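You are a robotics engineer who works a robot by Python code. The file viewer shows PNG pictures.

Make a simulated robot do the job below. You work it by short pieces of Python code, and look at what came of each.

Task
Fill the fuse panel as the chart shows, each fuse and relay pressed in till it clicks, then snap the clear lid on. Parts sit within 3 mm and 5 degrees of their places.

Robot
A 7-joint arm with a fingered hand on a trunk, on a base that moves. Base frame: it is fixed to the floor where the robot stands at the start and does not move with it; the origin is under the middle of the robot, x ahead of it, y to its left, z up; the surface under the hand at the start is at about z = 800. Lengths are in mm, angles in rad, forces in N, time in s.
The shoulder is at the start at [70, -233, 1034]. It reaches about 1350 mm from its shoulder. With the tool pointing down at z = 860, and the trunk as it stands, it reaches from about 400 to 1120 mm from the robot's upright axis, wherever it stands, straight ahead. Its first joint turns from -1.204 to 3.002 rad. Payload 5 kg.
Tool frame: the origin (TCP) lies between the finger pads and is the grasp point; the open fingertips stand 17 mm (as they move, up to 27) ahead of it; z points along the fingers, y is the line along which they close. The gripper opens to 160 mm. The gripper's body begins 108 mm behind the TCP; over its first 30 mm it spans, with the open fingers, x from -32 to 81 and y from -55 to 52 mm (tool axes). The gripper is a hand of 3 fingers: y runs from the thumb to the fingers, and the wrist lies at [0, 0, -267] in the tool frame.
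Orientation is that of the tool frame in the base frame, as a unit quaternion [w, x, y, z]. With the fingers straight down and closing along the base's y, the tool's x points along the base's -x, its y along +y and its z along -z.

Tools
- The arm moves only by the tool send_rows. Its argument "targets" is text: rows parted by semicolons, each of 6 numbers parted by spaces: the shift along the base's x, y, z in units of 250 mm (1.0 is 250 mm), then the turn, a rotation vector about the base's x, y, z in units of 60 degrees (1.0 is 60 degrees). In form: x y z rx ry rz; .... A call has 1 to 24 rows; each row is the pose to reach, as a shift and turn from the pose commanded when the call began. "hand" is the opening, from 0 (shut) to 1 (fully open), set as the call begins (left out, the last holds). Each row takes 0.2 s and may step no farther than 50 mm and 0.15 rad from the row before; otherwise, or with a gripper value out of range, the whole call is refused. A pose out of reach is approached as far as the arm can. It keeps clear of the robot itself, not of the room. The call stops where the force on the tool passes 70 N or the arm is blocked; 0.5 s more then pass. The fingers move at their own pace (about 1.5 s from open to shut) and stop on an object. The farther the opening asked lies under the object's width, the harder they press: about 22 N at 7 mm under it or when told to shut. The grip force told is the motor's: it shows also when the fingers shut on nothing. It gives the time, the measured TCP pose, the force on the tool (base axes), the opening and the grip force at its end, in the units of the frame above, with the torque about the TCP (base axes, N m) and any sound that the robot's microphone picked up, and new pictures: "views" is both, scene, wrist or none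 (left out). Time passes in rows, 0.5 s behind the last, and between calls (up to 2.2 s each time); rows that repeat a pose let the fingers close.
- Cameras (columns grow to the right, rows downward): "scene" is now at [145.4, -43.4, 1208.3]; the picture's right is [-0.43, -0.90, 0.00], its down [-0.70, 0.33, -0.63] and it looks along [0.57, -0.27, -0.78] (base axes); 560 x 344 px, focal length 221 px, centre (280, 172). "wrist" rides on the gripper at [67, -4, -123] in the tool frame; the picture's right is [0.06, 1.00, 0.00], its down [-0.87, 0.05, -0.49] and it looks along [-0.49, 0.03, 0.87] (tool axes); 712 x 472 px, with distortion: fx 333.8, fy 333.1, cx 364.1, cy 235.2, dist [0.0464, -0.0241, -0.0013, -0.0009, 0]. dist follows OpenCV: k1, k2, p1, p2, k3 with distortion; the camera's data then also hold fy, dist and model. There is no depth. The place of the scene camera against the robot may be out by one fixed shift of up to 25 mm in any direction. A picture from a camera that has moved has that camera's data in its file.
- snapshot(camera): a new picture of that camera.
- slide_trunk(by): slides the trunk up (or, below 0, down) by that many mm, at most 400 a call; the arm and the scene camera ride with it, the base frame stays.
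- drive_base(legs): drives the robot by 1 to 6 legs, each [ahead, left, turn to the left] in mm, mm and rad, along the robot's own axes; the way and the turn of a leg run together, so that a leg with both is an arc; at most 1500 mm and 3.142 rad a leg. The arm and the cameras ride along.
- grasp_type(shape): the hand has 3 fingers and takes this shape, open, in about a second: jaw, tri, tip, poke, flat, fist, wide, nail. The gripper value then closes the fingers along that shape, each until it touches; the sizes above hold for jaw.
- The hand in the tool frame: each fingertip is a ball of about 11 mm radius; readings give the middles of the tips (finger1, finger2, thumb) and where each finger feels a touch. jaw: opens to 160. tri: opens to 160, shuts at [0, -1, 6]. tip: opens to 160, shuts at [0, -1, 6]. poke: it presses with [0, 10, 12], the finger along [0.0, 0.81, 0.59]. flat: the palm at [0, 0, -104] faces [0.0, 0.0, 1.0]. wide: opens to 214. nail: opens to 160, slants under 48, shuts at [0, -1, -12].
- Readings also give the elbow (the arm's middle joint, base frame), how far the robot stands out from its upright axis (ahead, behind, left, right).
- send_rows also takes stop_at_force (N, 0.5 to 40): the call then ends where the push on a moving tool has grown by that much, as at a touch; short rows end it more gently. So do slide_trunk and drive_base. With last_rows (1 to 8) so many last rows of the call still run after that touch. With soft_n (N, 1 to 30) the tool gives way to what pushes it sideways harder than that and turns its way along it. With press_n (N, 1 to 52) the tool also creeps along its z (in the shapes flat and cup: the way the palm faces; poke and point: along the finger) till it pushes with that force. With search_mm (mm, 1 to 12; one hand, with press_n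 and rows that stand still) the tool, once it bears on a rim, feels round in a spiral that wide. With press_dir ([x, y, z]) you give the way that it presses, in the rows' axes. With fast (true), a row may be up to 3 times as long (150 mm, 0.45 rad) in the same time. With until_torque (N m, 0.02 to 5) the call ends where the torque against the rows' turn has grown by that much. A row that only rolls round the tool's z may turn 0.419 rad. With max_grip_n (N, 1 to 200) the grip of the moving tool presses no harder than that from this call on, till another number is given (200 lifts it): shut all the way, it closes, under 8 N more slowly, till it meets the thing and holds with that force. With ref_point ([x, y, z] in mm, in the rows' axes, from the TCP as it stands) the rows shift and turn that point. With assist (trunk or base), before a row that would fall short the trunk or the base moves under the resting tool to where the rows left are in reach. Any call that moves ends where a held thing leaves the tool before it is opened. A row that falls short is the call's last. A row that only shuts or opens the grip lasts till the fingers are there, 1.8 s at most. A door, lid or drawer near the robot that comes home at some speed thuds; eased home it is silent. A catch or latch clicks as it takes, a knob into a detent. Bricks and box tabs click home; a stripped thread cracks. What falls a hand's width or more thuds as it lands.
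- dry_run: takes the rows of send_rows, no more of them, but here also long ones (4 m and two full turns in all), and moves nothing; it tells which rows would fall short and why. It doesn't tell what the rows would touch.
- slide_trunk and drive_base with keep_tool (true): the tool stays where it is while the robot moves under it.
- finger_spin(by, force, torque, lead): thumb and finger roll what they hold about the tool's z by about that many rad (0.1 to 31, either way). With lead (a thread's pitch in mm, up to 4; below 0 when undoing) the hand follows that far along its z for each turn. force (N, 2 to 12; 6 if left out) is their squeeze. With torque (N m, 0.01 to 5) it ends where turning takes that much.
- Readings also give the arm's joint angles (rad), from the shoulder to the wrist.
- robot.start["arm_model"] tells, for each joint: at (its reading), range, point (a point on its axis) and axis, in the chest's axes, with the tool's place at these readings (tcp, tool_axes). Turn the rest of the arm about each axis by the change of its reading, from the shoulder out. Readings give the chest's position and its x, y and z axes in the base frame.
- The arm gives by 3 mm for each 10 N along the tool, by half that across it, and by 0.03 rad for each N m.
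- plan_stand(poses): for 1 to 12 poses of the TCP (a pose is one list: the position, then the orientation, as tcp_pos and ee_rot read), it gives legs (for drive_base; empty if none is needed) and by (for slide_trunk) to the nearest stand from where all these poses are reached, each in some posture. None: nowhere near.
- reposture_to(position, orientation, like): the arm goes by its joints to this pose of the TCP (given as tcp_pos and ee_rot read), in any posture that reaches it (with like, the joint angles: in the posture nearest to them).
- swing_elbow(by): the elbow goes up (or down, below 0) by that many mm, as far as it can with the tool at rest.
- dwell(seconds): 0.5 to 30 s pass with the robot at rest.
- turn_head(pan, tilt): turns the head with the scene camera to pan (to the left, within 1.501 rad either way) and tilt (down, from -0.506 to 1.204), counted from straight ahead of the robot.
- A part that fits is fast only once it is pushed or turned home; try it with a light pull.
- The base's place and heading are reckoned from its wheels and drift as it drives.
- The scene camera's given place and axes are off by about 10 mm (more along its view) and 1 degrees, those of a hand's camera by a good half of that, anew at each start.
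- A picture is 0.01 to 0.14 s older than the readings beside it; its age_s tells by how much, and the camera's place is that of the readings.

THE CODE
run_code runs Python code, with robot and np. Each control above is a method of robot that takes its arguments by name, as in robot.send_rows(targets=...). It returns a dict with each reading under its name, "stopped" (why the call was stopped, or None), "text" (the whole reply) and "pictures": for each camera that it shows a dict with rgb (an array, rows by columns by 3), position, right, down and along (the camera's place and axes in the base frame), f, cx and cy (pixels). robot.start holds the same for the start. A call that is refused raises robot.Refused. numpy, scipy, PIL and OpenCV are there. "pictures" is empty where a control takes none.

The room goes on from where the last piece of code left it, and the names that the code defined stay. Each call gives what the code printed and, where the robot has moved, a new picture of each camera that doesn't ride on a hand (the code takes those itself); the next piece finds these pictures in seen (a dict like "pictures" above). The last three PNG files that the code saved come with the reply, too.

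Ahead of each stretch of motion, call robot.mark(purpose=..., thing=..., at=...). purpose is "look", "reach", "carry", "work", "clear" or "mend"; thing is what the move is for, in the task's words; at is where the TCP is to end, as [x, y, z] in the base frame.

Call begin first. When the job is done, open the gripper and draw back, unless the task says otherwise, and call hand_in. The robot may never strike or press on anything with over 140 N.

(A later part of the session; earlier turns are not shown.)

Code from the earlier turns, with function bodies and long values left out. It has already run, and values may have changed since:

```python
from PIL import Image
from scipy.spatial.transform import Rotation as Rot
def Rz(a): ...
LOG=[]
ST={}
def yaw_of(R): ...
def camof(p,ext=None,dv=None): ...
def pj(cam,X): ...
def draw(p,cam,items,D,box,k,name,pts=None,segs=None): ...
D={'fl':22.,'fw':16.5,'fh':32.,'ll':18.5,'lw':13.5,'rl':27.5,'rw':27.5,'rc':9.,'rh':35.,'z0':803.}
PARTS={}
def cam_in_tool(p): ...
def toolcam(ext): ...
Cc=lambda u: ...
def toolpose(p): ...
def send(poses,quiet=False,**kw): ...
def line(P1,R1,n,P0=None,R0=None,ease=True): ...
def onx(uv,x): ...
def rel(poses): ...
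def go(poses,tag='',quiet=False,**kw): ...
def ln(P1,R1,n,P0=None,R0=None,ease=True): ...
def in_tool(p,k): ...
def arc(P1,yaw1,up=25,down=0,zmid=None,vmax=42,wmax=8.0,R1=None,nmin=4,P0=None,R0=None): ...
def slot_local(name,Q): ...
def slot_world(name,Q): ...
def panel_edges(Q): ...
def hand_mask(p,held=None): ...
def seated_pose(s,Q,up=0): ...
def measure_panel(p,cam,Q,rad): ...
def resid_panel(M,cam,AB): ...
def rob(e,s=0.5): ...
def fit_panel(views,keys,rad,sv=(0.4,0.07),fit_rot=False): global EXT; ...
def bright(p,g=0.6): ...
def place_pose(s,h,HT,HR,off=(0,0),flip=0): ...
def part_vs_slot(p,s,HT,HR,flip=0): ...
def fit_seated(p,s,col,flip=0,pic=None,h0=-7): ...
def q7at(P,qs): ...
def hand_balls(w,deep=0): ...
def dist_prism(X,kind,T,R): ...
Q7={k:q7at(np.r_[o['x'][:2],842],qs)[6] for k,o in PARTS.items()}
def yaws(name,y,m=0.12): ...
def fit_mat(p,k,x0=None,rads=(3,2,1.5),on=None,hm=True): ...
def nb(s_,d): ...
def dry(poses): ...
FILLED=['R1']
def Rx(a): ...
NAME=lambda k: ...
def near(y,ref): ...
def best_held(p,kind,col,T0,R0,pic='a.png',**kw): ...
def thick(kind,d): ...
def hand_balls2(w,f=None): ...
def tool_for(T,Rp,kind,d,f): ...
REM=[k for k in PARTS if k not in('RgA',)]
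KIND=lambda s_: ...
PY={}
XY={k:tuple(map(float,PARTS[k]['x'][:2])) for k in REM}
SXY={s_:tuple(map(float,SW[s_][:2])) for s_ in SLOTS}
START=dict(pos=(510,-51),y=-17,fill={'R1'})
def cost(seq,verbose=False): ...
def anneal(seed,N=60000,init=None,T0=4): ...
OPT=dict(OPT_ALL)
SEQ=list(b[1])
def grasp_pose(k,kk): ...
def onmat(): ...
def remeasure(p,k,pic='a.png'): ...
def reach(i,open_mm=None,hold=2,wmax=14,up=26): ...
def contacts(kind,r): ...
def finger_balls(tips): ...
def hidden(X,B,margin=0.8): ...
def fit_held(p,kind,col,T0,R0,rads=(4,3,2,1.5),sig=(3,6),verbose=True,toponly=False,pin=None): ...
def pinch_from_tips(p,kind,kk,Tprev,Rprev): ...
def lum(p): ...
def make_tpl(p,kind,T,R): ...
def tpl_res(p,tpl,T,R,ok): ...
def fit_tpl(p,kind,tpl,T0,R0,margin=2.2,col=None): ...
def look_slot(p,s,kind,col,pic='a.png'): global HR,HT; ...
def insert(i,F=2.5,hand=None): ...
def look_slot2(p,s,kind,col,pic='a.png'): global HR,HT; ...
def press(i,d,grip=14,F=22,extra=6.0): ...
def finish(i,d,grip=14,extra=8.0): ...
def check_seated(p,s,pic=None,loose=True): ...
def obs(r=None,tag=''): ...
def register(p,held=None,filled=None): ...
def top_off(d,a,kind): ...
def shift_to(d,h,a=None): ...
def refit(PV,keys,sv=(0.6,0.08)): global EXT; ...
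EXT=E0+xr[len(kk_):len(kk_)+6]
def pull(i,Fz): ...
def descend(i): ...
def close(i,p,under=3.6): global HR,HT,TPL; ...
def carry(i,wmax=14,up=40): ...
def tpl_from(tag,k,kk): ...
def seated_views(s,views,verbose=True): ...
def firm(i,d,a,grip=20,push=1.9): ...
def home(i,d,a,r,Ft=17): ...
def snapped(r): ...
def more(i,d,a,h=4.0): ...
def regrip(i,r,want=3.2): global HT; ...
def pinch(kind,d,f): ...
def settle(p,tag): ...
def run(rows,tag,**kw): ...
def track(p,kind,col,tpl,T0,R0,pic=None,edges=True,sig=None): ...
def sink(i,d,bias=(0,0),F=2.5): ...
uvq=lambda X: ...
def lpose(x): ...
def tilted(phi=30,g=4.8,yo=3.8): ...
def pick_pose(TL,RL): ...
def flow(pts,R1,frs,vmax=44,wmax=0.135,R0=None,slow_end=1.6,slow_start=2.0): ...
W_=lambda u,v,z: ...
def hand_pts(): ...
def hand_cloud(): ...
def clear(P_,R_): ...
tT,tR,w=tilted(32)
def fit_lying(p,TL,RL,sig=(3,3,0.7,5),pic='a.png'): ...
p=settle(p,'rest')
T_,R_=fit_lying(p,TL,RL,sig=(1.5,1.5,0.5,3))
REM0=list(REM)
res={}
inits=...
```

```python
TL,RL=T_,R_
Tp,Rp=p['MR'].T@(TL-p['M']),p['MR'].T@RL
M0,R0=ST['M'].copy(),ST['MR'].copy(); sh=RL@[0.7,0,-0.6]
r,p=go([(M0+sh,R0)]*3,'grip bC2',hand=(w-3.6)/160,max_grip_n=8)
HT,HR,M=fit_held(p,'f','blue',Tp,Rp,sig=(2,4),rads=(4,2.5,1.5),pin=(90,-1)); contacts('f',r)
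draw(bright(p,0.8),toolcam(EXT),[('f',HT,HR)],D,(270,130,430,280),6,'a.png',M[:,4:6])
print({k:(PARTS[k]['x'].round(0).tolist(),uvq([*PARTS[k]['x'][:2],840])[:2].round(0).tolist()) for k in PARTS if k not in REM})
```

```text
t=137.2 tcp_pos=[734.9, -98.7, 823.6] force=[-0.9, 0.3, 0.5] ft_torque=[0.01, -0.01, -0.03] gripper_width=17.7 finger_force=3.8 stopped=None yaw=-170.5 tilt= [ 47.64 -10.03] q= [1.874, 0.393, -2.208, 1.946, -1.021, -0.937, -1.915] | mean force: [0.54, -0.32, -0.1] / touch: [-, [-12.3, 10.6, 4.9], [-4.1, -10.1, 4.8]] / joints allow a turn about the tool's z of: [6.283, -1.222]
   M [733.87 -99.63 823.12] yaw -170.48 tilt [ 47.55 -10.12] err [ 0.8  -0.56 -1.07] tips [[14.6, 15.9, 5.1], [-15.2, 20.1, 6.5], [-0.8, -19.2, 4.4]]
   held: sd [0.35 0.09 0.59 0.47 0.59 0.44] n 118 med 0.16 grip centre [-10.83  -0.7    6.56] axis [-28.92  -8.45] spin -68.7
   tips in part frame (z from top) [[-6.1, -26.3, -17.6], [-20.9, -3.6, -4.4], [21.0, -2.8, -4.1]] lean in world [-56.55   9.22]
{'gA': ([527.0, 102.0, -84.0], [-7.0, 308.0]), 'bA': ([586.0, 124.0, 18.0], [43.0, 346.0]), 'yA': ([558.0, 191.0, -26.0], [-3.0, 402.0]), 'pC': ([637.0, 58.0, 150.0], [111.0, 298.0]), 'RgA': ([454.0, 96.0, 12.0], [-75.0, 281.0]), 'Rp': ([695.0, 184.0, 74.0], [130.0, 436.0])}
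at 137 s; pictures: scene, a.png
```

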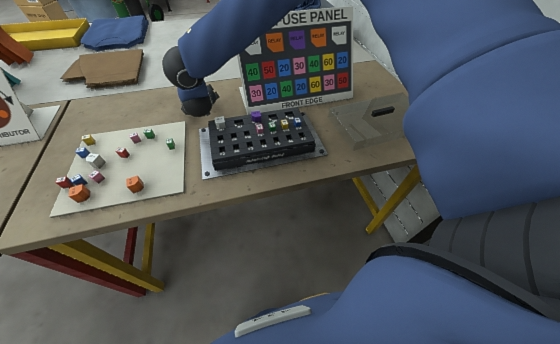

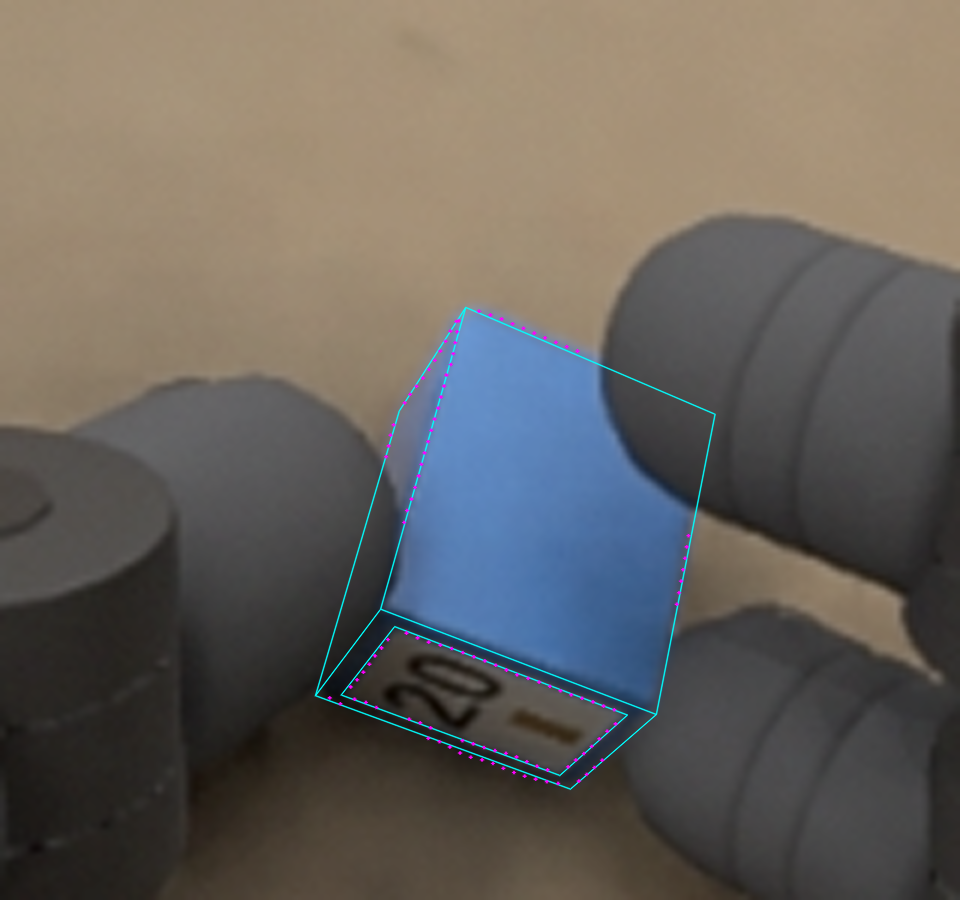

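```python
spot=W_(112,278,D['z0']); pyaw=15
q=LOG[60]; c=camof(q,EXT); im=Image.fromarray(q['rgb']); from PIL import ImageDraw; dr=ImageDraw.Draw(im)
for sx,sy in ((1,1),(1,-1),(-1,-1),(-1,1)):
    u_=pj(c,(np.r_[spot[:2],806]+Rz(pyaw)@[11*sx,8*sy,0])[None])[0]; dr.ellipse([u_[0]-2,u_[1]-2,u_[0]+2,u_[1]+2],fill='red')
im.save('a.png')
Rs=Rz(pyaw)@HR.T; Ps=spot-Rs@HT; print(Ps,yaw_of(Rs),clear(Ps,Rs))
P0=ST['M'].copy()
rows=flow([P0,P0+[0,0,24],(P0+Ps)/2+[0,0,62],Ps+[0,0,30],Ps+[0,0,7]],Rs,[0,0.02,0.55,0.98,1],slow_end=2.2); print(len(rows))
print(robot.dry_run(targets=rel(rows+[(Ps,Rs)]))['text'][:600])
for P_,R_ in rows: print(P_.round(0),(P_+R_@HT).round(0),clear(P_,R_))
```

```text
[638.51  27.73 835.31] 127.21683424294099 [(14, 'gC'), (20, 'gB'), (45, 'panel')]
15
every row is in reach
fingertips at the last pose, as now bent (base frame): [[633.0, 12.0, 821.0], [613.0, 31.0, 834.0], [654.0, 42.0, 834.0]]
[733. -99. 851.] [ 756. -106.  838.] [(47, 'R1'), (54, 'panel'), (79, 'gB')]
[728. -91. 863.] [748. -99. 847.] [(73, 'panel'), (75, 'R1'), (91, 'gB')]
[721. -83. 871.] [740. -90. 852.] [(84, 'panel'), (92, 'R1'), (99, 'gC')]
[715. -74. 877.] [731. -81. 857.] [(94, 'panel'), (96, 'gC'), (98, 'R1')]
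[708. -65. 882.] [722. -72. 860.] [(93, 'panel'), (96, 'gC'), (101, 'R1')]
[701. -56. 886.] [713. -61. 862.] [(86, 'panel'), (100, 'gC'), (101, 'R1')]
[694. -47. 890.] [704. -51. 864.] [(80, 'panel'), (95, 'R1'), (97, 'gC')]
[687. -38. 891.] [694. -40. 865.] [(76, 'panel'), (90, 'gC'), (91, 'R1')]
[680. -28. 891.] [684. -28. 864.] [(75, 'panel'), (81, 'gC'), (88, 'R1')]
[672. -17. 889.] [674. -16. 862.] [(73, 'gC'), (76, 'panel'), (85, 'R1')]
[663.  -6. 886.] [663.  -2. 859.] [(64, 'gC'), (78, 'gB'), (80, 'panel')]
[655.   6. 882.] [652.  11. 856.] [(57, 'gC'), (62, 'gB'), (75, 'panel')]
[647.  17. 877.] [642.  25. 851.] [(48, 'gB'), (49, 'gC'), (65, 'panel')]
[639.  27. 868.] [633.  37. 844.] [(35, 'gB'), (40, 'gC'), (56, 'panel')]
[639.  28. 842.] [632.  39. 818.] [(18, 'gC'), (21, 'gB'), (46, 'panel')]
at 137 s; pictures: scene, a.png
```

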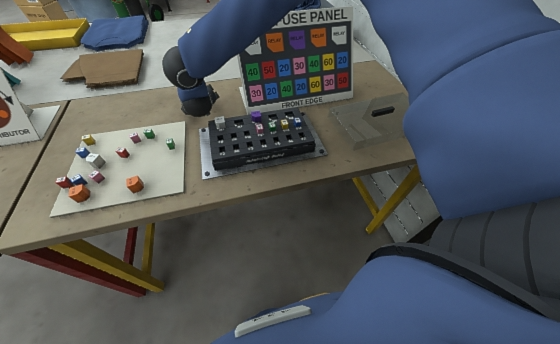

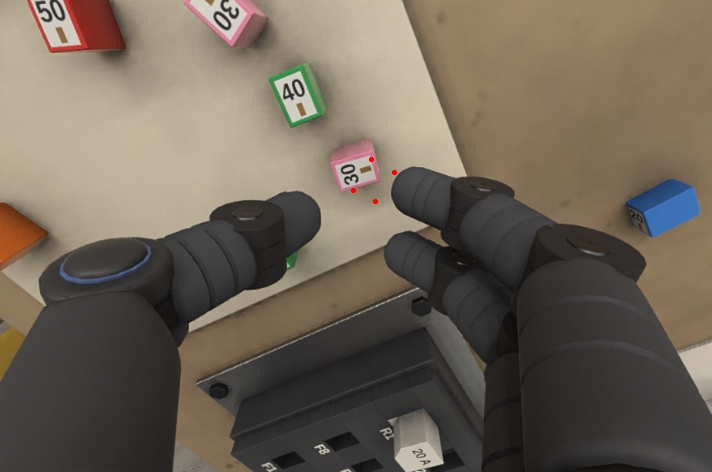

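```python
robot.mark(purpose='mend',thing='fallen blue fuse (stand it upright on the mat)',at=Ps.tolist())
ST['yaw_next']=127
r,p=run(rows,'carry bC2',hand=0.0,max_grip_n=8)
HT,HR,M=fit_held(p,'f','blue',HT,HR,sig=(2,6),rads=(6,4,2.5,1.5),pin=(90,-1)); contacts('f',r)
draw(bright(p,0.8),toolcam(EXT),[('f',HT,HR)],D,(270,130,430,280),6,'a.png',M[:,4:6]); Image.fromarray(p['rgb']).save('b.png')
print('bottom',ST['M']+ST['MR']@HT)
```

```text
carry bC2 15 rows, step 28 mm 0.13 rad
t=140.7 tcp_pos=[639.3, 28.4, 842.9] force=[-0.5, -0.2, -0.7] ft_torque=[0.0, -0.02, 0.02] gripper_width=11.6 finger_force=3.7 stopped=None yaw=127.5 tilt= [-10.89  27.99] q= [1.682, 0.49, -1.728, 1.524, -1.14, 0.555, -1.192] | touch: [-, [-12.0, 12.2, 5.8], [-4.4, -9.5, 6.5]] / joints allow a turn about the tool's z of: [4.189, -2.269]
   M [638.47  28.31 843.34] yaw 127.48 tilt [-10.88  28.05] err [-0.04  0.58  1.03] tips [[14.9, 10.8, 4.8], [-14.5, 19.1, 7.1], [0.4, -17.4, 5.0]]
   held: sd [0.46 0.11 0.77 0.67 0.58 0.49] n 98 med 0.14 grip centre [-10.28  -0.31   7.47] axis [-26.   -7.2] spin -67.7
   tips in part frame (z from top) [[-0.5, -25.6, -14.1], [-19.5, -3.8, -3.8], [20.0, -3.6, -4.1]] lean in world [ 0.95 -3.48]
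bottom [631.18  40.38 818.41]
at 141 s; pictures: scene, a.png, b.png
```

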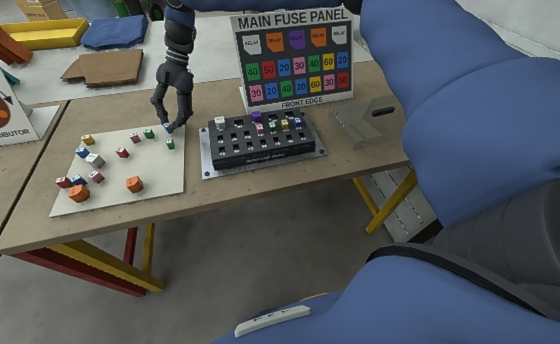

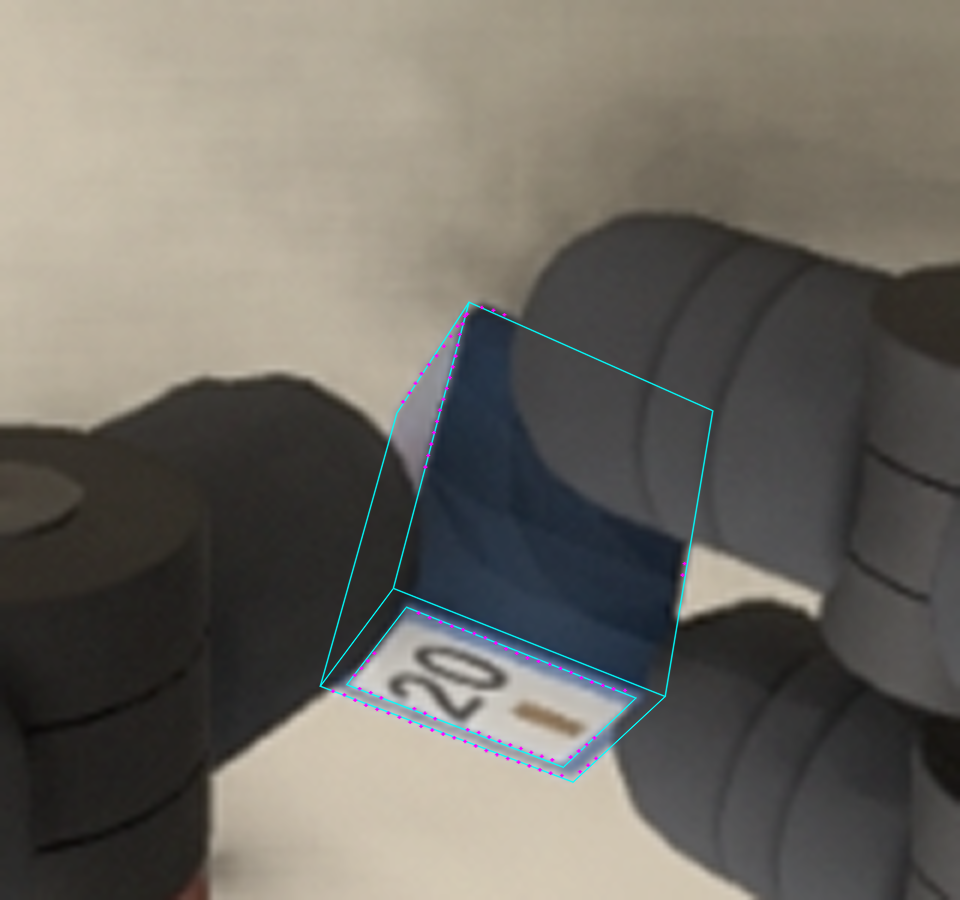

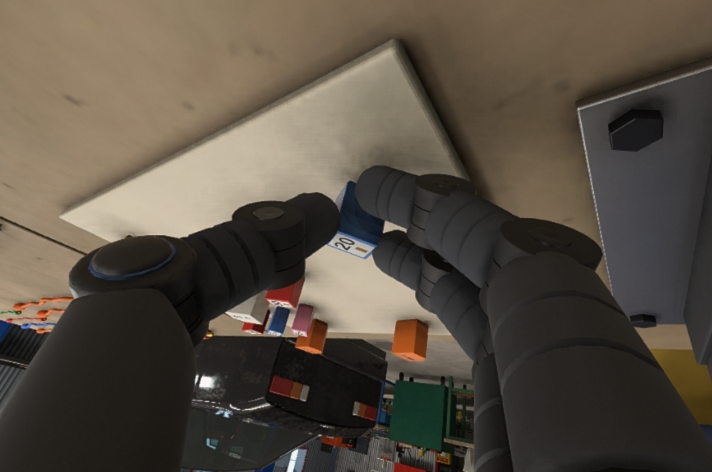

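```python
Rw=ST['MR']@HR; b=ST['M']+ST['MR']@HT; ax=np.cross(Rw[:,2],[0,0,1.]); Rc=Rot.from_rotvec(ax).as_matrix(); R1_=Rc@ST['MR']; Rh=Rot.from_rotvec(ax*0.6).as_matrix()@ST['MR']
rows=[(np.r_[b[:2],z]-R_@HT,R_) for z,R_ in ((816,Rh),(813.3,R1_),(811.0,R1_),(809.0,R1_))]
r,p=go(rows,'stand bC',stop_at_force=1.5)
HT,HR,M=fit_held(p,'f','blue',HT,HR,sig=(2,6),rads=(4,2.5,1.5),pin=(90,-1)); contacts('f',r)
draw(bright(p,0.8),toolcam(EXT),[('f',HT,HR)],D,(270,130,430,280),6,'a.png',M[:,4:6])
print('bottom',ST['M']+ST['MR']@HT)
```

```text
t=142.1 tcp_pos=[638.0, 28.9, 836.6] force=[1.1, -0.6, 0.2] ft_torque=[-0.02, 0.03, -0.02] gripper_width=12.4 finger_force=3.6 stopped=stopped in row 4: the force on the tool changed by as much as was asked; the commanded pose now lies on the row's line, as far along as the tool got yaw=127.2 tilt= [-9.93 25.03] q= [1.698, 0.469, -1.747, 1.532, -1.162, 0.513, -1.178] | touch: [-, [-12.0, 11.5, 6.0], [-4.0, -9.4, 4.4]] / joints allow a turn about the tool's z of: [4.189, -2.269] / stopped in row 4: the force on the tool changed by as much as was asked; the commanded pose now lies on the row's line, as far along as the tool got
   M [637.11  28.23 837.15] yaw 127.51 tilt [-10.03  24.98] err [-0.94 -1.61  2.42] tips [[15.3, 12.9, 5.1], [-14.5, 19.1, 7.1], [0.4, -17.4, 5.0]]
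   held: sd [0.36 0.1  0.6  0.64 0.55 0.5 ] n 110 med 0.15 grip centre [-10.42  -1.02   6.91] axis [-24.78  -7.4 ] spin -67.7
   tips in part frame (z from top) [[-3.0, -26.9, -14.9], [-20.2, -3.8, -4.6], [19.3, -3.8, -4.5]] lean in world [ 0.86 -0.94]
bottom [630.47  39.4  812.06]
at 142 s; pictures: scene, a.png
```

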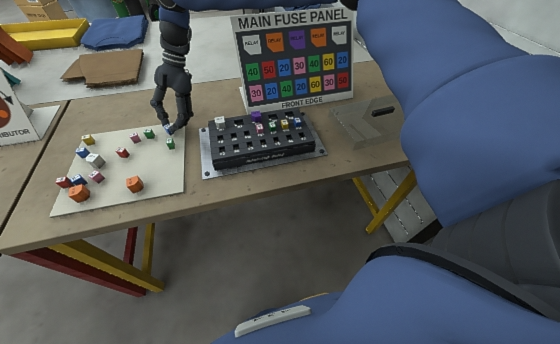

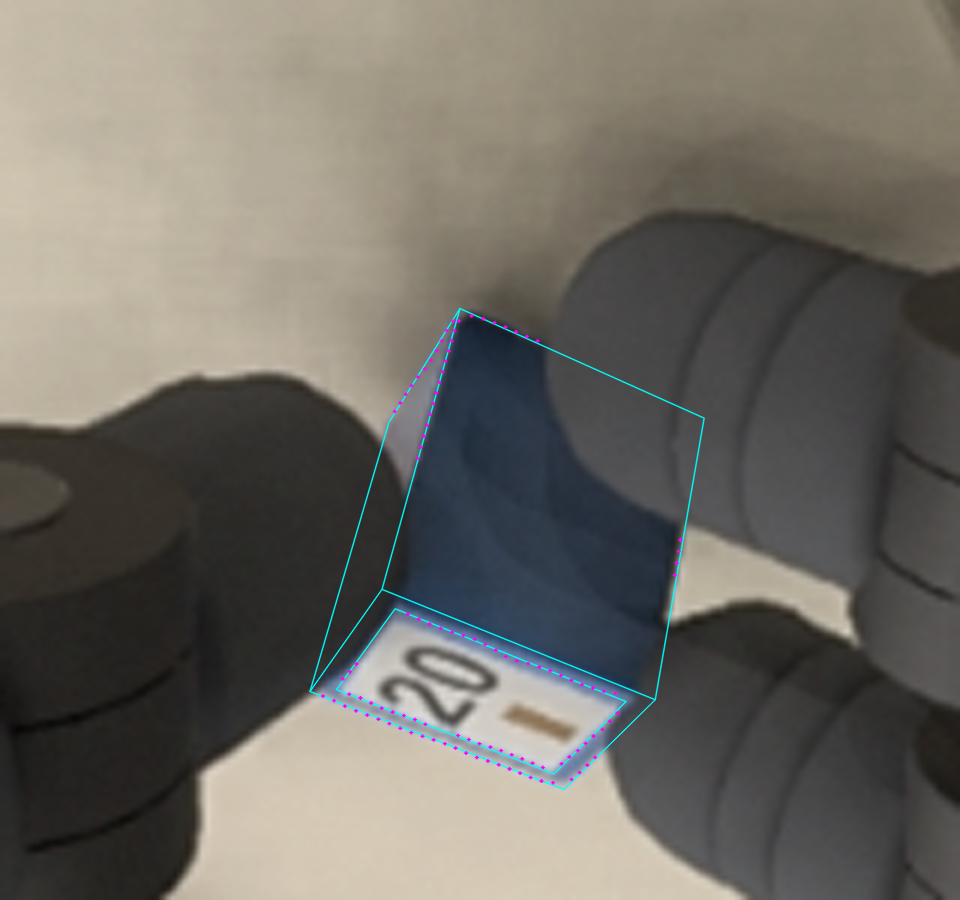

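```python
Rw=ST['MR']@HR; b=ST['M']+ST['MR']@HT; py=np.degrees(np.arctan2(Rw[1,0],Rw[0,0]))
PARTS['bC']['x']=np.array([b[0]+0.2,b[1]-0.2,py]); STOOD=True; OPT['bC',(90,1)]=(py+69,{}); XY['bC']=tuple(b[:2]); print(PARTS['bC'])
G,R,y,w=grasp_pose('bC',(90,1)); P0=ST['M'].copy(); Hv=G+[0,0,29]
rows=[(P0,ST['MR'].copy())]*3+flow([P0,P0+[0,0,17],(P0+[0,0,30]+Hv)/2+[0,0,2],Hv],R,[0,0.04,0.5,1],slow_start=3.5)
robot.mark(purpose='reach',thing='blue fuse for F10',at=G.tolist()); ST['yaw_next']=y
r,p=run(rows,'reach bC3',hand=(w+12)/160); remeasure(p,'bC')
```

```text
{'kind': 'f', 'col': 'blue', 'x': array([630.67,  39.2 ,  14.65])}
reach bC3 11 rows, step 18 mm 0.12 rad
t=145.6 tcp_pos=[632.9, 49.7, 867.6] force=[-0.8, -1.4, 0.3] ft_torque=[0.06, -0.01, -0.02] gripper_width=28.1 finger_force=0.0 stopped=None yaw=83.4 tilt= [-1.73 -0.47] q= [1.958, 0.216, -1.997, 1.593, -1.244, 0.391, -0.211] | joints allow a turn about the tool's z of: [3.142, -2.967]
   M [632.78  48.25 867.85] yaw 83.43 tilt [-1.76 -0.48] err [ 0.93  1.57 -1.75] tips [[14.6, 25.2, 6.8], [-15.3, 24.3, 7.2], [-0.4, -25.9, 4.5]]
   part bC was [630.67  39.2   14.65] now [629.89  40.97  16.37] n 151 med 0.18
at 146 s; pictures: scene, a.png
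```

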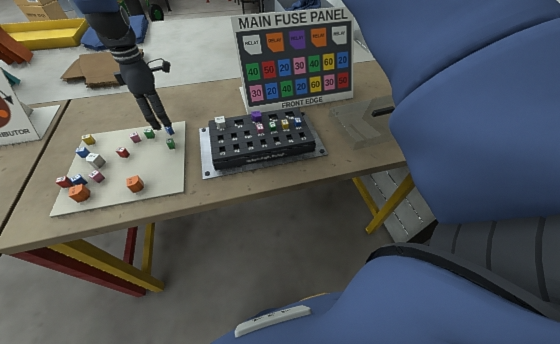

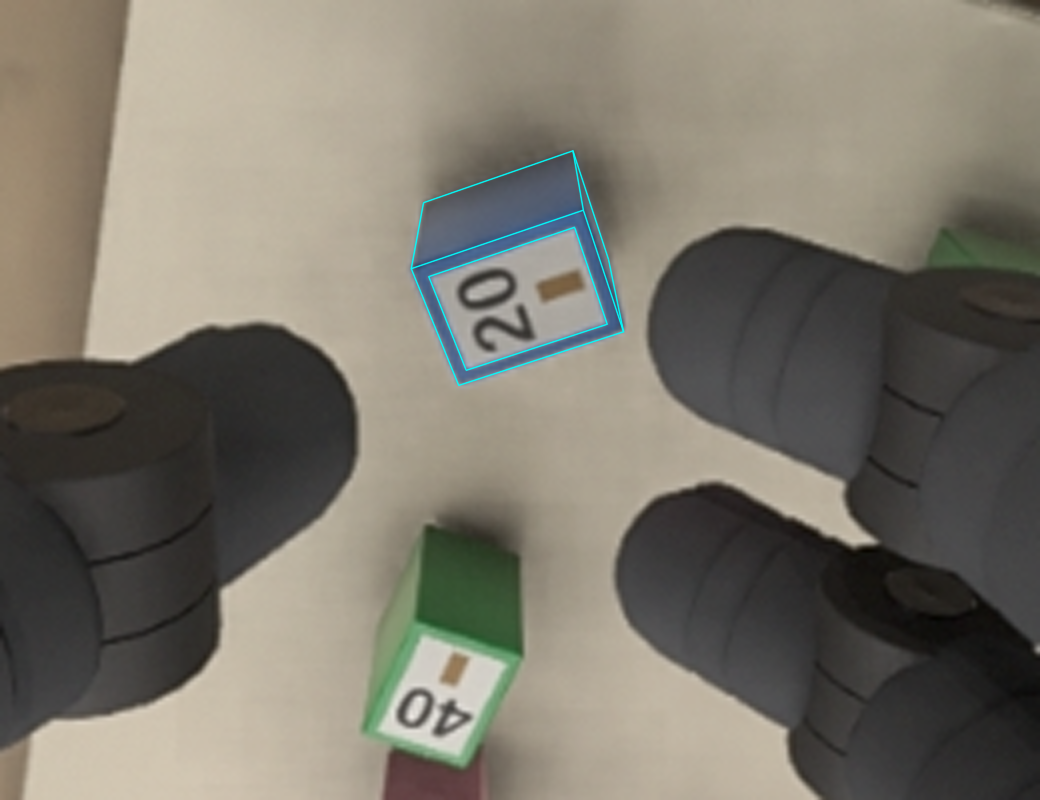

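```python
r,p=descend(5); r,p=close(5,p)
```

```text
t=146.8 tcp_pos=[631.4, 50.1, 839.8] force=[0.0, -0.1, 0.3] ft_torque=[-0.03, -0.03, -0.01] gripper_width=28.1 finger_force=0.1 stopped=None yaw=85.5 tilt= [-1.73 -0.66] q= [1.929, 0.213, -2.009, 1.597, -1.225, 0.36, -0.237] | joints allow a turn about the tool's z of: [3.316, -2.967]
   M [630.87  49.01 840.14] yaw 85.63 tilt [-1.79 -0.65] err [ 0.03  0.53 -0.86] tips [[14.6, 25.2, 6.8], [-15.3, 24.3, 7.2], [-0.4, -25.9, 4.5]]
   part bC was [629.89  40.97  16.37] now [630.18  41.35  16.69] n 165 med 0.14
   held: sd [0.2  0.05 0.41 0.25 0.24 0.27] n 178 med 0.10 grip centre [ 7.42 -0.07  5.37] axis [0.89 2.12] spin -111.0
   part off by [-0.08 -0.27 -0.03] turned [ 0.35 -0.21 -0.14]
t=148.0 tcp_pos=[631.6, 50.2, 839.9] force=[-0.5, 0.1, 0.5] ft_torque=[0.01, 0.02, 0.0] gripper_width=15.0 finger_force=8.2 stopped=None yaw=85.5 tilt= [-1.65 -0.75] q= [1.93, 0.213, -2.009, 1.599, -1.225, 0.36, -0.237] | mean force: [0.01, 0.17, 0.14] / touch: [[11.6, 13.5, 4.8], -, [3.7, -7.7, 5.1]] / joints allow a turn about the tool's z of: [3.316, -2.967]
   M [631.01  49.12 840.25] yaw 85.63 tilt [-1.75 -0.64] err [0.13 0.11 0.11] tips [[14.7, 20.0, 6.3], [-15.0, 11.2, 4.5], [-0.7, -17.8, 3.0]]
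   track: ncc 0.93 rms 0.026 edges 62 med 0.10 sd [0.23 0.32 0.21] grip centre [7.56 1.92 4.54] axis [2.36 4.88] spin -114.0 bottom [ 6.58 -0.11 28.27]
   tips in part frame (z from top) [[-19.5, 0.8, -3.5], [0.7, 24.4, -3.7], [21.4, -0.5, -4.1]] lean in world [-3.3  -1.35]
at 148 s; pictures: scene, a.png
```

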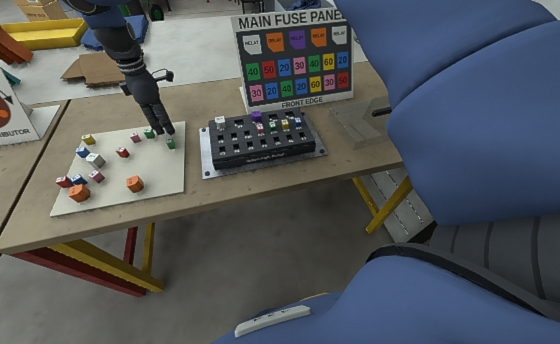

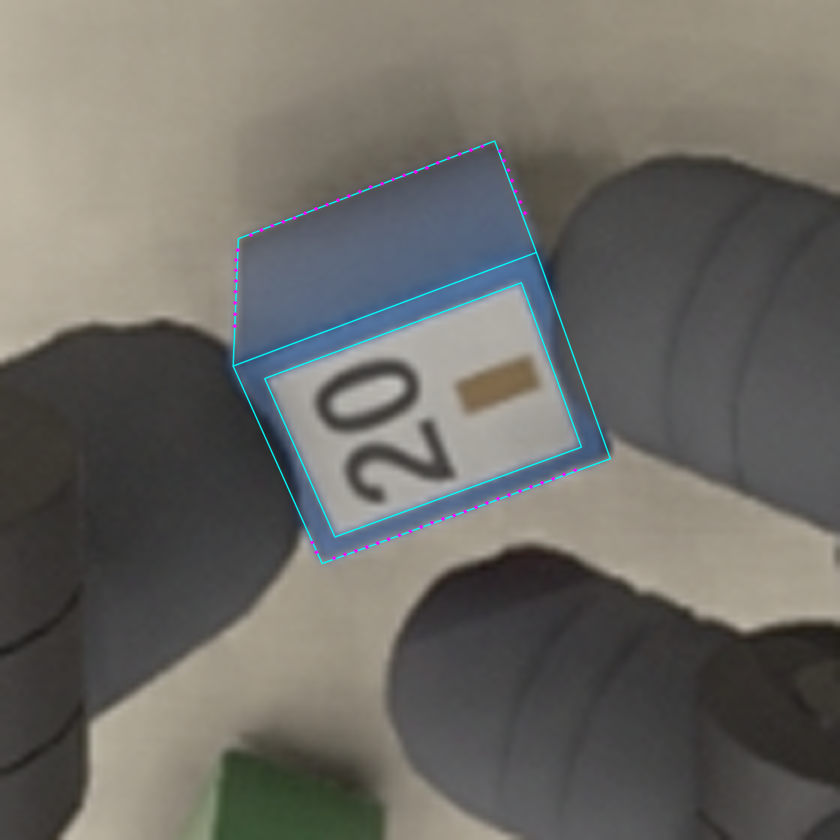

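```python
r,p,d,a=carry(5)
```

```text
carry bC 10 rows, step 46 mm 0.13 rad
t=150.6 tcp_pos=[460.8, -154.3, 888.4] force=[0.7, 0.0, -1.0] ft_torque=[-0.03, 0.01, -0.01] gripper_width=14.1 finger_force=7.7 stopped=None yaw=48.7 tilt= [-5.07  1.48] q= [2.117, 0.66, -2.087, 2.084, -1.229, 0.379, 0.403] | touch: [[12.3, 11.8, 6.1], -, [4.5, -8.8, 5.4]] / joints allow a turn about the tool's z of: [2.618, -3.491]
   M [ 459.93 -155.81  889.48] yaw 48.86 tilt [-5.13  1.5 ] err [-1.7  -3.97  1.98] tips [[14.7, 20.0, 6.3], [-14.3, 10.7, 4.7], [-0.7, -17.8, 3.0]]
   track: ncc 0.97 rms 0.021 edges 62 med 0.15 sd [0.23 0.34 0.23] grip centre [7.63 1.47 4.71] axis [2.33 4.88] spin -114.1 bottom [ 6.66 -0.56 28.44]
   vs F10 d [-1.13 -4.91  9.51] ang [ 0.05 -0.02  0.04] n 154 dv [ 0.83 -0.52 -0.5   0.02  0.01  0.08]
   tips in part frame (z from top) [[-19.9, 1.1, -3.3], [0.5, 23.8, -3.7], [21.1, -0.3, -3.9]] lean in world [-0.03 -0.05]
at 151 s; pictures: scene, a.png
```

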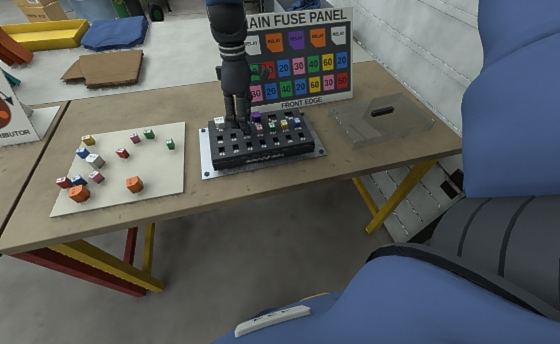

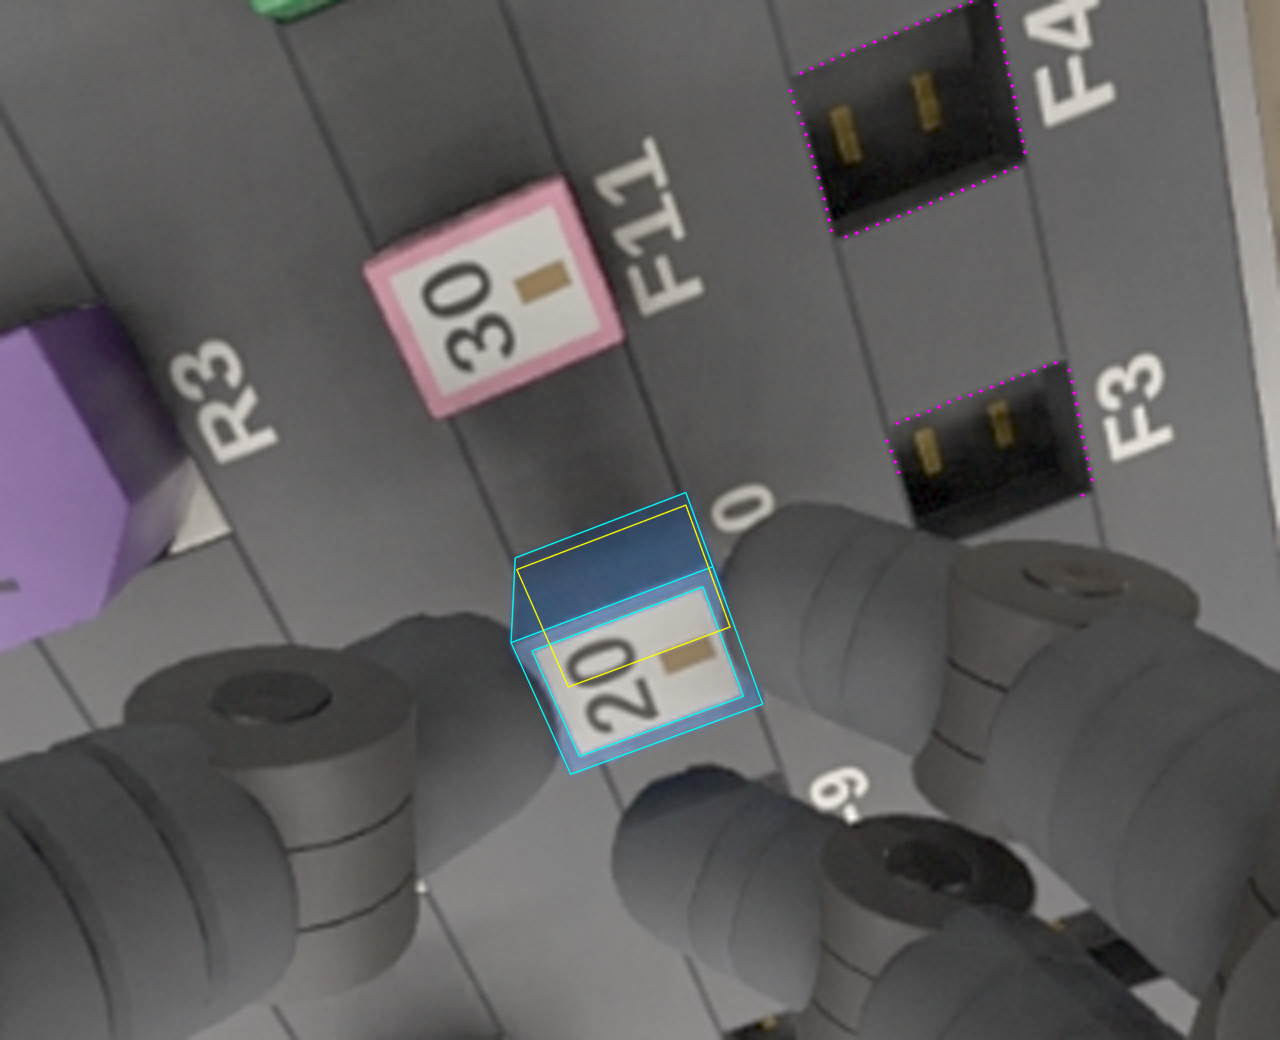

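```python
r,p,d,a=sink(5,d)
```

```text
t=152.0 tcp_pos=[464.4, -148.0, 882.4] force=[0.3, 0.0, 0.9] ft_torque=[0.03, -0.03, 0.0] gripper_width=13.8 finger_force=7.7 stopped=stopped in row 4: the force on the tool changed by as much as was asked; the commanded pose now lies on the row's line, as far along as the tool got yaw=48.8 tilt= [-5.07  1.47] q= [2.107, 0.644, -2.096, 2.075, -1.213, 0.37, 0.41] | touch: [[12.1, 12.3, 6.5], -, [3.7, -9.1, 4.6]] / joints allow a turn about the tool's z of: [2.618, -3.491] / stopped in row 4: the force on the tool changed by as much as was asked; the commanded pose now lies on the row's line, as far along as the tool got
   M [ 463.85 -148.86  881.8 ] yaw 48.87 tilt [-5.16  1.54] err [2.51 2.67 7.08] tips [[14.8, 19.5, 6.2], [-15.0, 10.1, 4.1], [0.4, -17.7, 3.7]]
   track: ncc 0.96 rms 0.020 edges 0 med 0.00 sd [0.41 0.59 0.57] grip centre [7.61 1.16 4.59] axis [2.73 4.77] spin -113.9 bottom [ 6.47 -0.82 28.31]
   vs F10 d [1.41 2.38 1.  ] ang [ 0.48 -0.08 -0.12] n 167 dv [ 0.17 -1.22  0.1   0.03 -0.02  0.03]
   tips in part frame (z from top) [[-19.7, 0.9, -3.3], [1.1, 24.3, -3.5], [20.2, -1.1, -4.6]] lean in world [-0.22 -0.43]
   top off [1.37 2.15]
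at 152 s; pictures: scene, a.png
```

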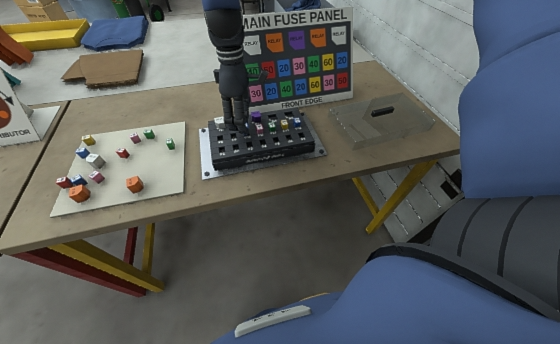

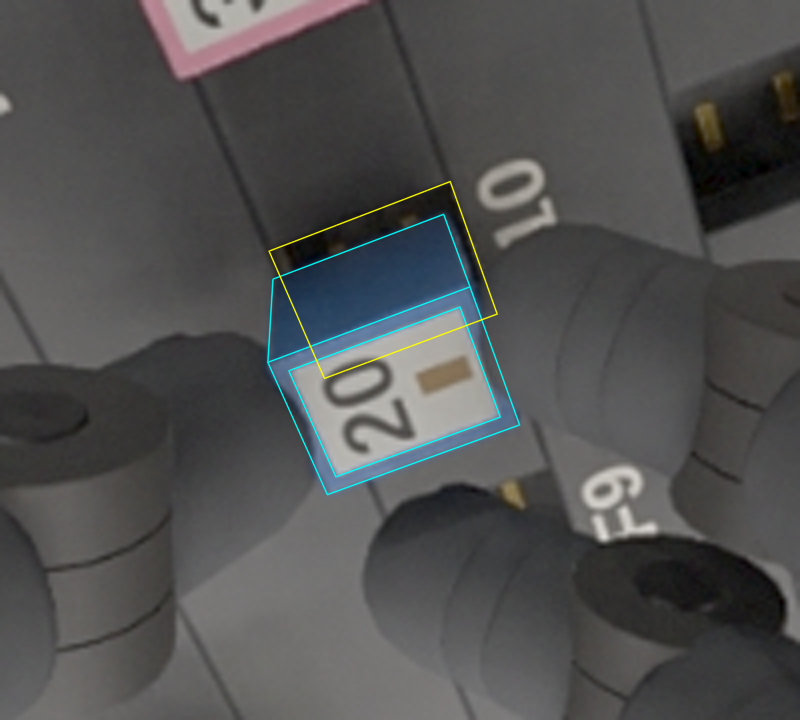

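```python
def fresh(i,p,edges=True):
    k,s_,kk=SEQ[i]; o=PARTS[k]; q=settle(p,'rest '+s_)
    d,a=(look_slot if edges else look_slot2)(q,s_,o['kind'],o['col'],None); return q,d,a
p,d,a=fresh(5,p,False)
P,R=shift_to(d,0)
r,p=go([(P+[0,0,h],R) for h in (d[2]+0.8,d[2]+0.3,-2.0,-5.5)],'in F10',stop_at_force=2.5); d,a=look_slot2(p,'F10','f','blue'); contacts('f',r); print('   top off',top_off(d,a,'f'))
```

```text
track: ncc 0.99 rms 0.020 edges 0 med 0.00 sd [0.41 0.59 0.57] grip centre [7.61 1.16 4.58] axis [2.73 4.77] spin -113.9 bottom [ 6.47 -0.82 28.31]
   vs F10 d [1.41 2.38 1.  ] ang [ 0.48 -0.08 -0.12] n 167 dv [ 0.17 -1.22  0.1   0.03 -0.02  0.03]
t=153.5 tcp_pos=[463.0, -149.2, 876.9] force=[1.4, -1.1, -1.4] ft_torque=[-0.02, -0.02, 0.02] gripper_width=13.8 finger_force=7.9 stopped=stopped in row 4: the force on the tool changed by as much as was asked; the commanded pose now lies on the row's line, as far along as the tool got yaw=48.8 tilt= [-5.07  1.47] q= [2.1, 0.646, -2.094, 2.08, -1.213, 0.363, 0.412] | touch: [[12.2, 12.0, 5.1], -, [4.0, -8.3, 5.0]] / joints allow a turn about the tool's z of: [2.618, -3.491] / stopped in row 4: the force on the tool changed by as much as was asked; the commanded pose now lies on the row's line, as far along as the tool got
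   M [ 461.95 -149.74  877.03] yaw 48.77 tilt [-5.15  1.5 ] err [0.96 1.76 2.4 ] tips [[14.8, 19.5, 6.2], [-15.0, 10.1, 4.1], [0.4, -17.7, 3.7]]
   track: ncc 0.98 rms 0.020 edges 0 med 0.00 sd [0.44 0.54 0.53] grip centre [7.73 0.98 4.62] axis [0.01 6.39] spin -114.0 bottom [ 7.72 -1.68 28.31]
   vs F10 d [ 0.32  0.19 -3.07] ang [-2.69 -0.5  -0.1 ] n 160 dv [ 0.23 -0.31 -0.2   0.01  0.01 -0.03]
   tips in part frame (z from top) [[-19.9, 1.1, -3.1], [1.0, 24.4, -2.1], [20.0, -0.9, -4.8]] lean in world [0.32 2.71]
   top off [0.08 1.48]
at 154 s; pictures: scene, a.png
```

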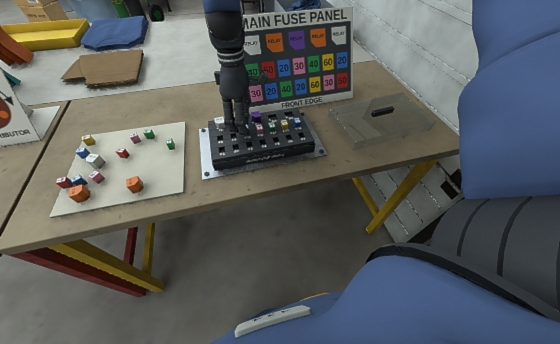

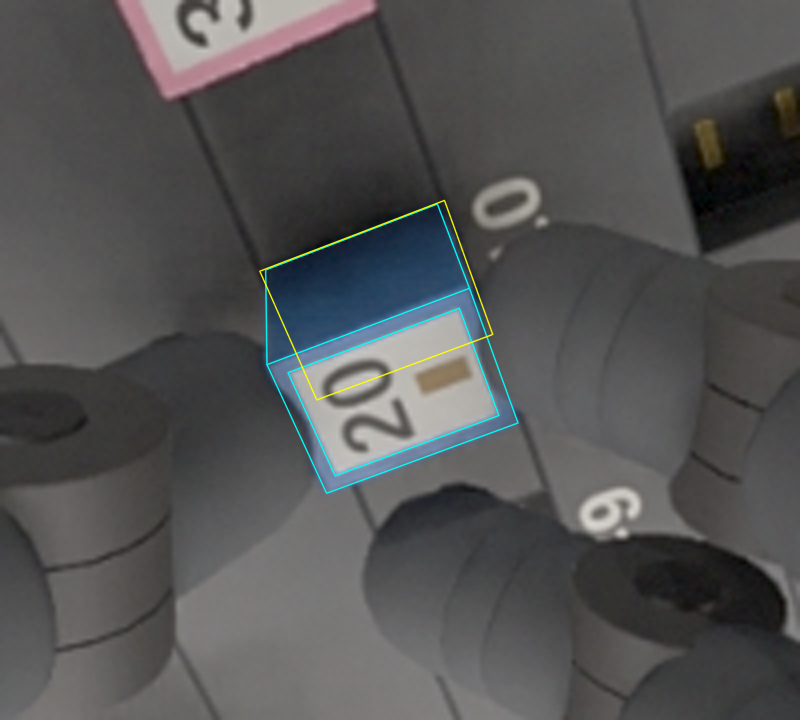

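```python
r,p,d,a=firm(5,d,a)
```

```text
t=154.6 tcp_pos=[463.4, -150.5, 873.2] force=[2.4, -1.5, 5.5] ft_torque=[-0.03, -0.02, 0.02] gripper_width=10.4 finger_force=19.9 stopped=None yaw=48.8 tilt= [-5.07  1.47] q= [2.094, 0.649, -2.096, 2.077, -1.211, 0.356, 0.407] | touch: [[11.1, 13.6, 5.0], -, [4.1, -7.4, 5.1]] / joints allow a turn about the tool's z of: [2.618, -3.491]
   M [ 463.12 -151.47  873.57] yaw 48.80 tilt [-5.08  1.55] err [0.83 1.22 1.72] tips [[14.9, 19.9, 5.8], [-14.9, 0.5, 1.1], [-0.7, -14.5, 4.5]]
   track: ncc 0.86 rms 0.029 edges 0 med 0.00 sd [0.46 0.64 0.61] grip centre [7.55 2.89 4.23] axis [2.29 6.  ] spin -114.9 bottom [ 6.6   0.39 27.92]
   vs F10 d [ 0.23  0.44 -5.71] ang [-0.4 -1.1  0.8] n 161 dv [ 0.46 -0.52 -0.65  0.02  0.01 -0.03]
   tips in part frame (z from top) [[-18.6, 0.5, -3.1], [11.9, 19.3, -1.6], [19.1, 0.2, -6.0]] lean in world [-0.94  0.7 ]
   top off [-0.3   0.63]
at 155 s; pictures: scene, a.png
```

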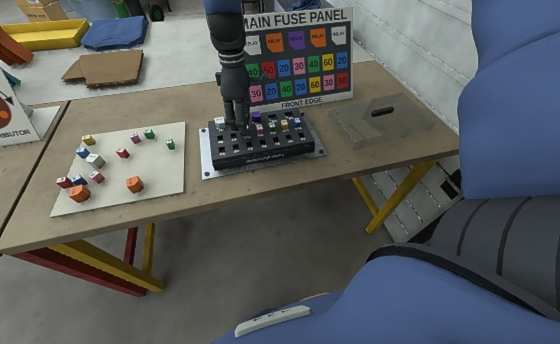

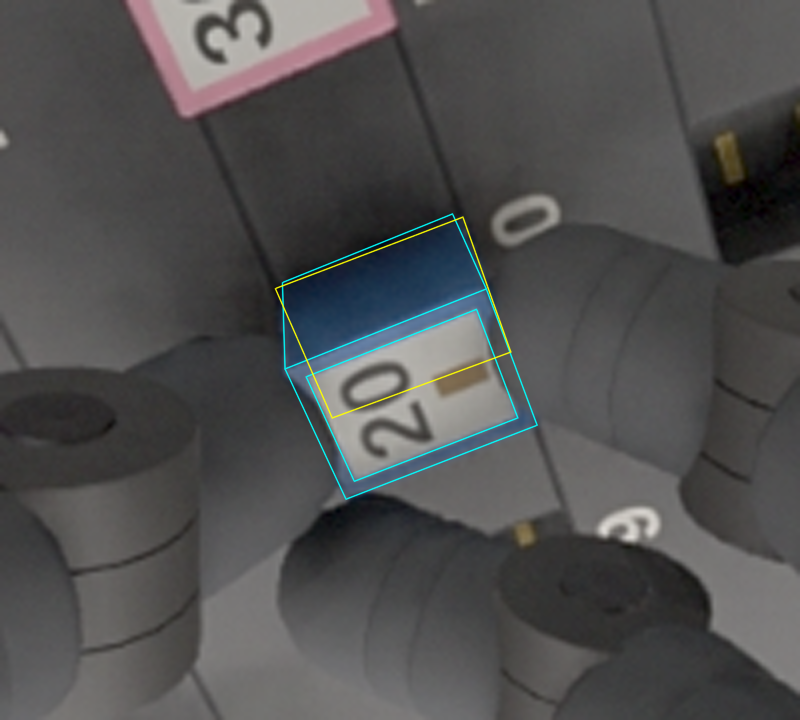

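```python
r,p,d,a=home(5,d,a,r)
if snapped(r): pull(5,r['force'][2])
```

```text
t=155.7 tcp_pos=[464.4, -153.5, 869.9] force=[1.9, -1.9, 17.9] ft_torque=[-0.08, -0.06, -0.07] gripper_width=11.2 finger_force=20.3 stopped=None yaw=48.6 tilt= [-4.81  1.47] q= [2.086, 0.653, -2.098, 2.077, -1.21, 0.342, 0.405] | touch: [[12.1, 15.3, 6.1], -, [-0.8, -8.8, 9.3]] / joints allow a turn about the tool's z of: [2.618, -3.491] / heard: snap
   M [ 463.6  -153.89  868.82] yaw 48.73 tilt [-4.71  1.56] err [ 1.54 -0.96  4.73] tips [[14.9, 22.2, 6.6], [-14.9, 0.5, 1.1], [0.2, -12.6, 3.2]]
   track: ncc 0.86 rms 0.025 edges 0 med 0.00 sd [0.47 0.6  0.64] grip centre [7.65 4.56 3.4 ] axis [3.84 7.17] spin -114.8 bottom [ 6.06  1.57 27.  ]
   vs F10 d [ 0.53  0.35 -9.88] ang [ 0.66 -3.16  0.69] n 161 dv [ 0.98  0.02  0.1  -0.    0.03 -0.03]
   tips in part frame (z from top) [[-19.3, 0.8, -4.1], [13.3, 18.8, -3.3], [18.5, -0.5, -6.0]] lean in world [-3.22  0.28]
   top off [-0.99  0.03]
t=156.5 tcp_pos=[463.5, -153.3, 870.3] force=[3.9, 2.2, -6.6] ft_torque=[0.08, -0.1, 0.03] gripper_width=9.4 finger_force=19.9 stopped=None yaw=48.7 tilt= [-5.11  1.58] q= [2.089, 0.656, -2.093, 2.08, -1.213, 0.349, 0.405] | touch: [[12.3, 15.1, 6.1], -, [3.2, -5.4, 5.3]] / joints allow a turn about the tool's z of: [2.618, -3.491]
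   M [ 462.1  -153.99  870.06] yaw 48.78 tilt [-5.06  1.73] err [ -0.7   -0.79 -10.63] tips [[14.9, 22.4, 7.2], [-14.9, 0.5, 1.1], [-0.3, -14.8, 4.7]]
   track: ncc 0.90 rms 0.029 edges 0 med 0.00 sd [0.4  0.62 0.61] grip centre [7.41 4.55 5.21] axis [5.29 7.48] spin -114.6 bottom [ 5.21  1.44 28.74]
   vs F10 d [  0.3    0.45 -10.06] ang [ 1.93 -3.71  0.52] n 160 dv [ 0.09  0.4  -0.13 -0.01 -0.01 -0.03]
SEATED F10 lean [ 1.93 -3.71  0.52] top off [-1.48 -0.47]
at 157 s; pictures: scene, a.png
```

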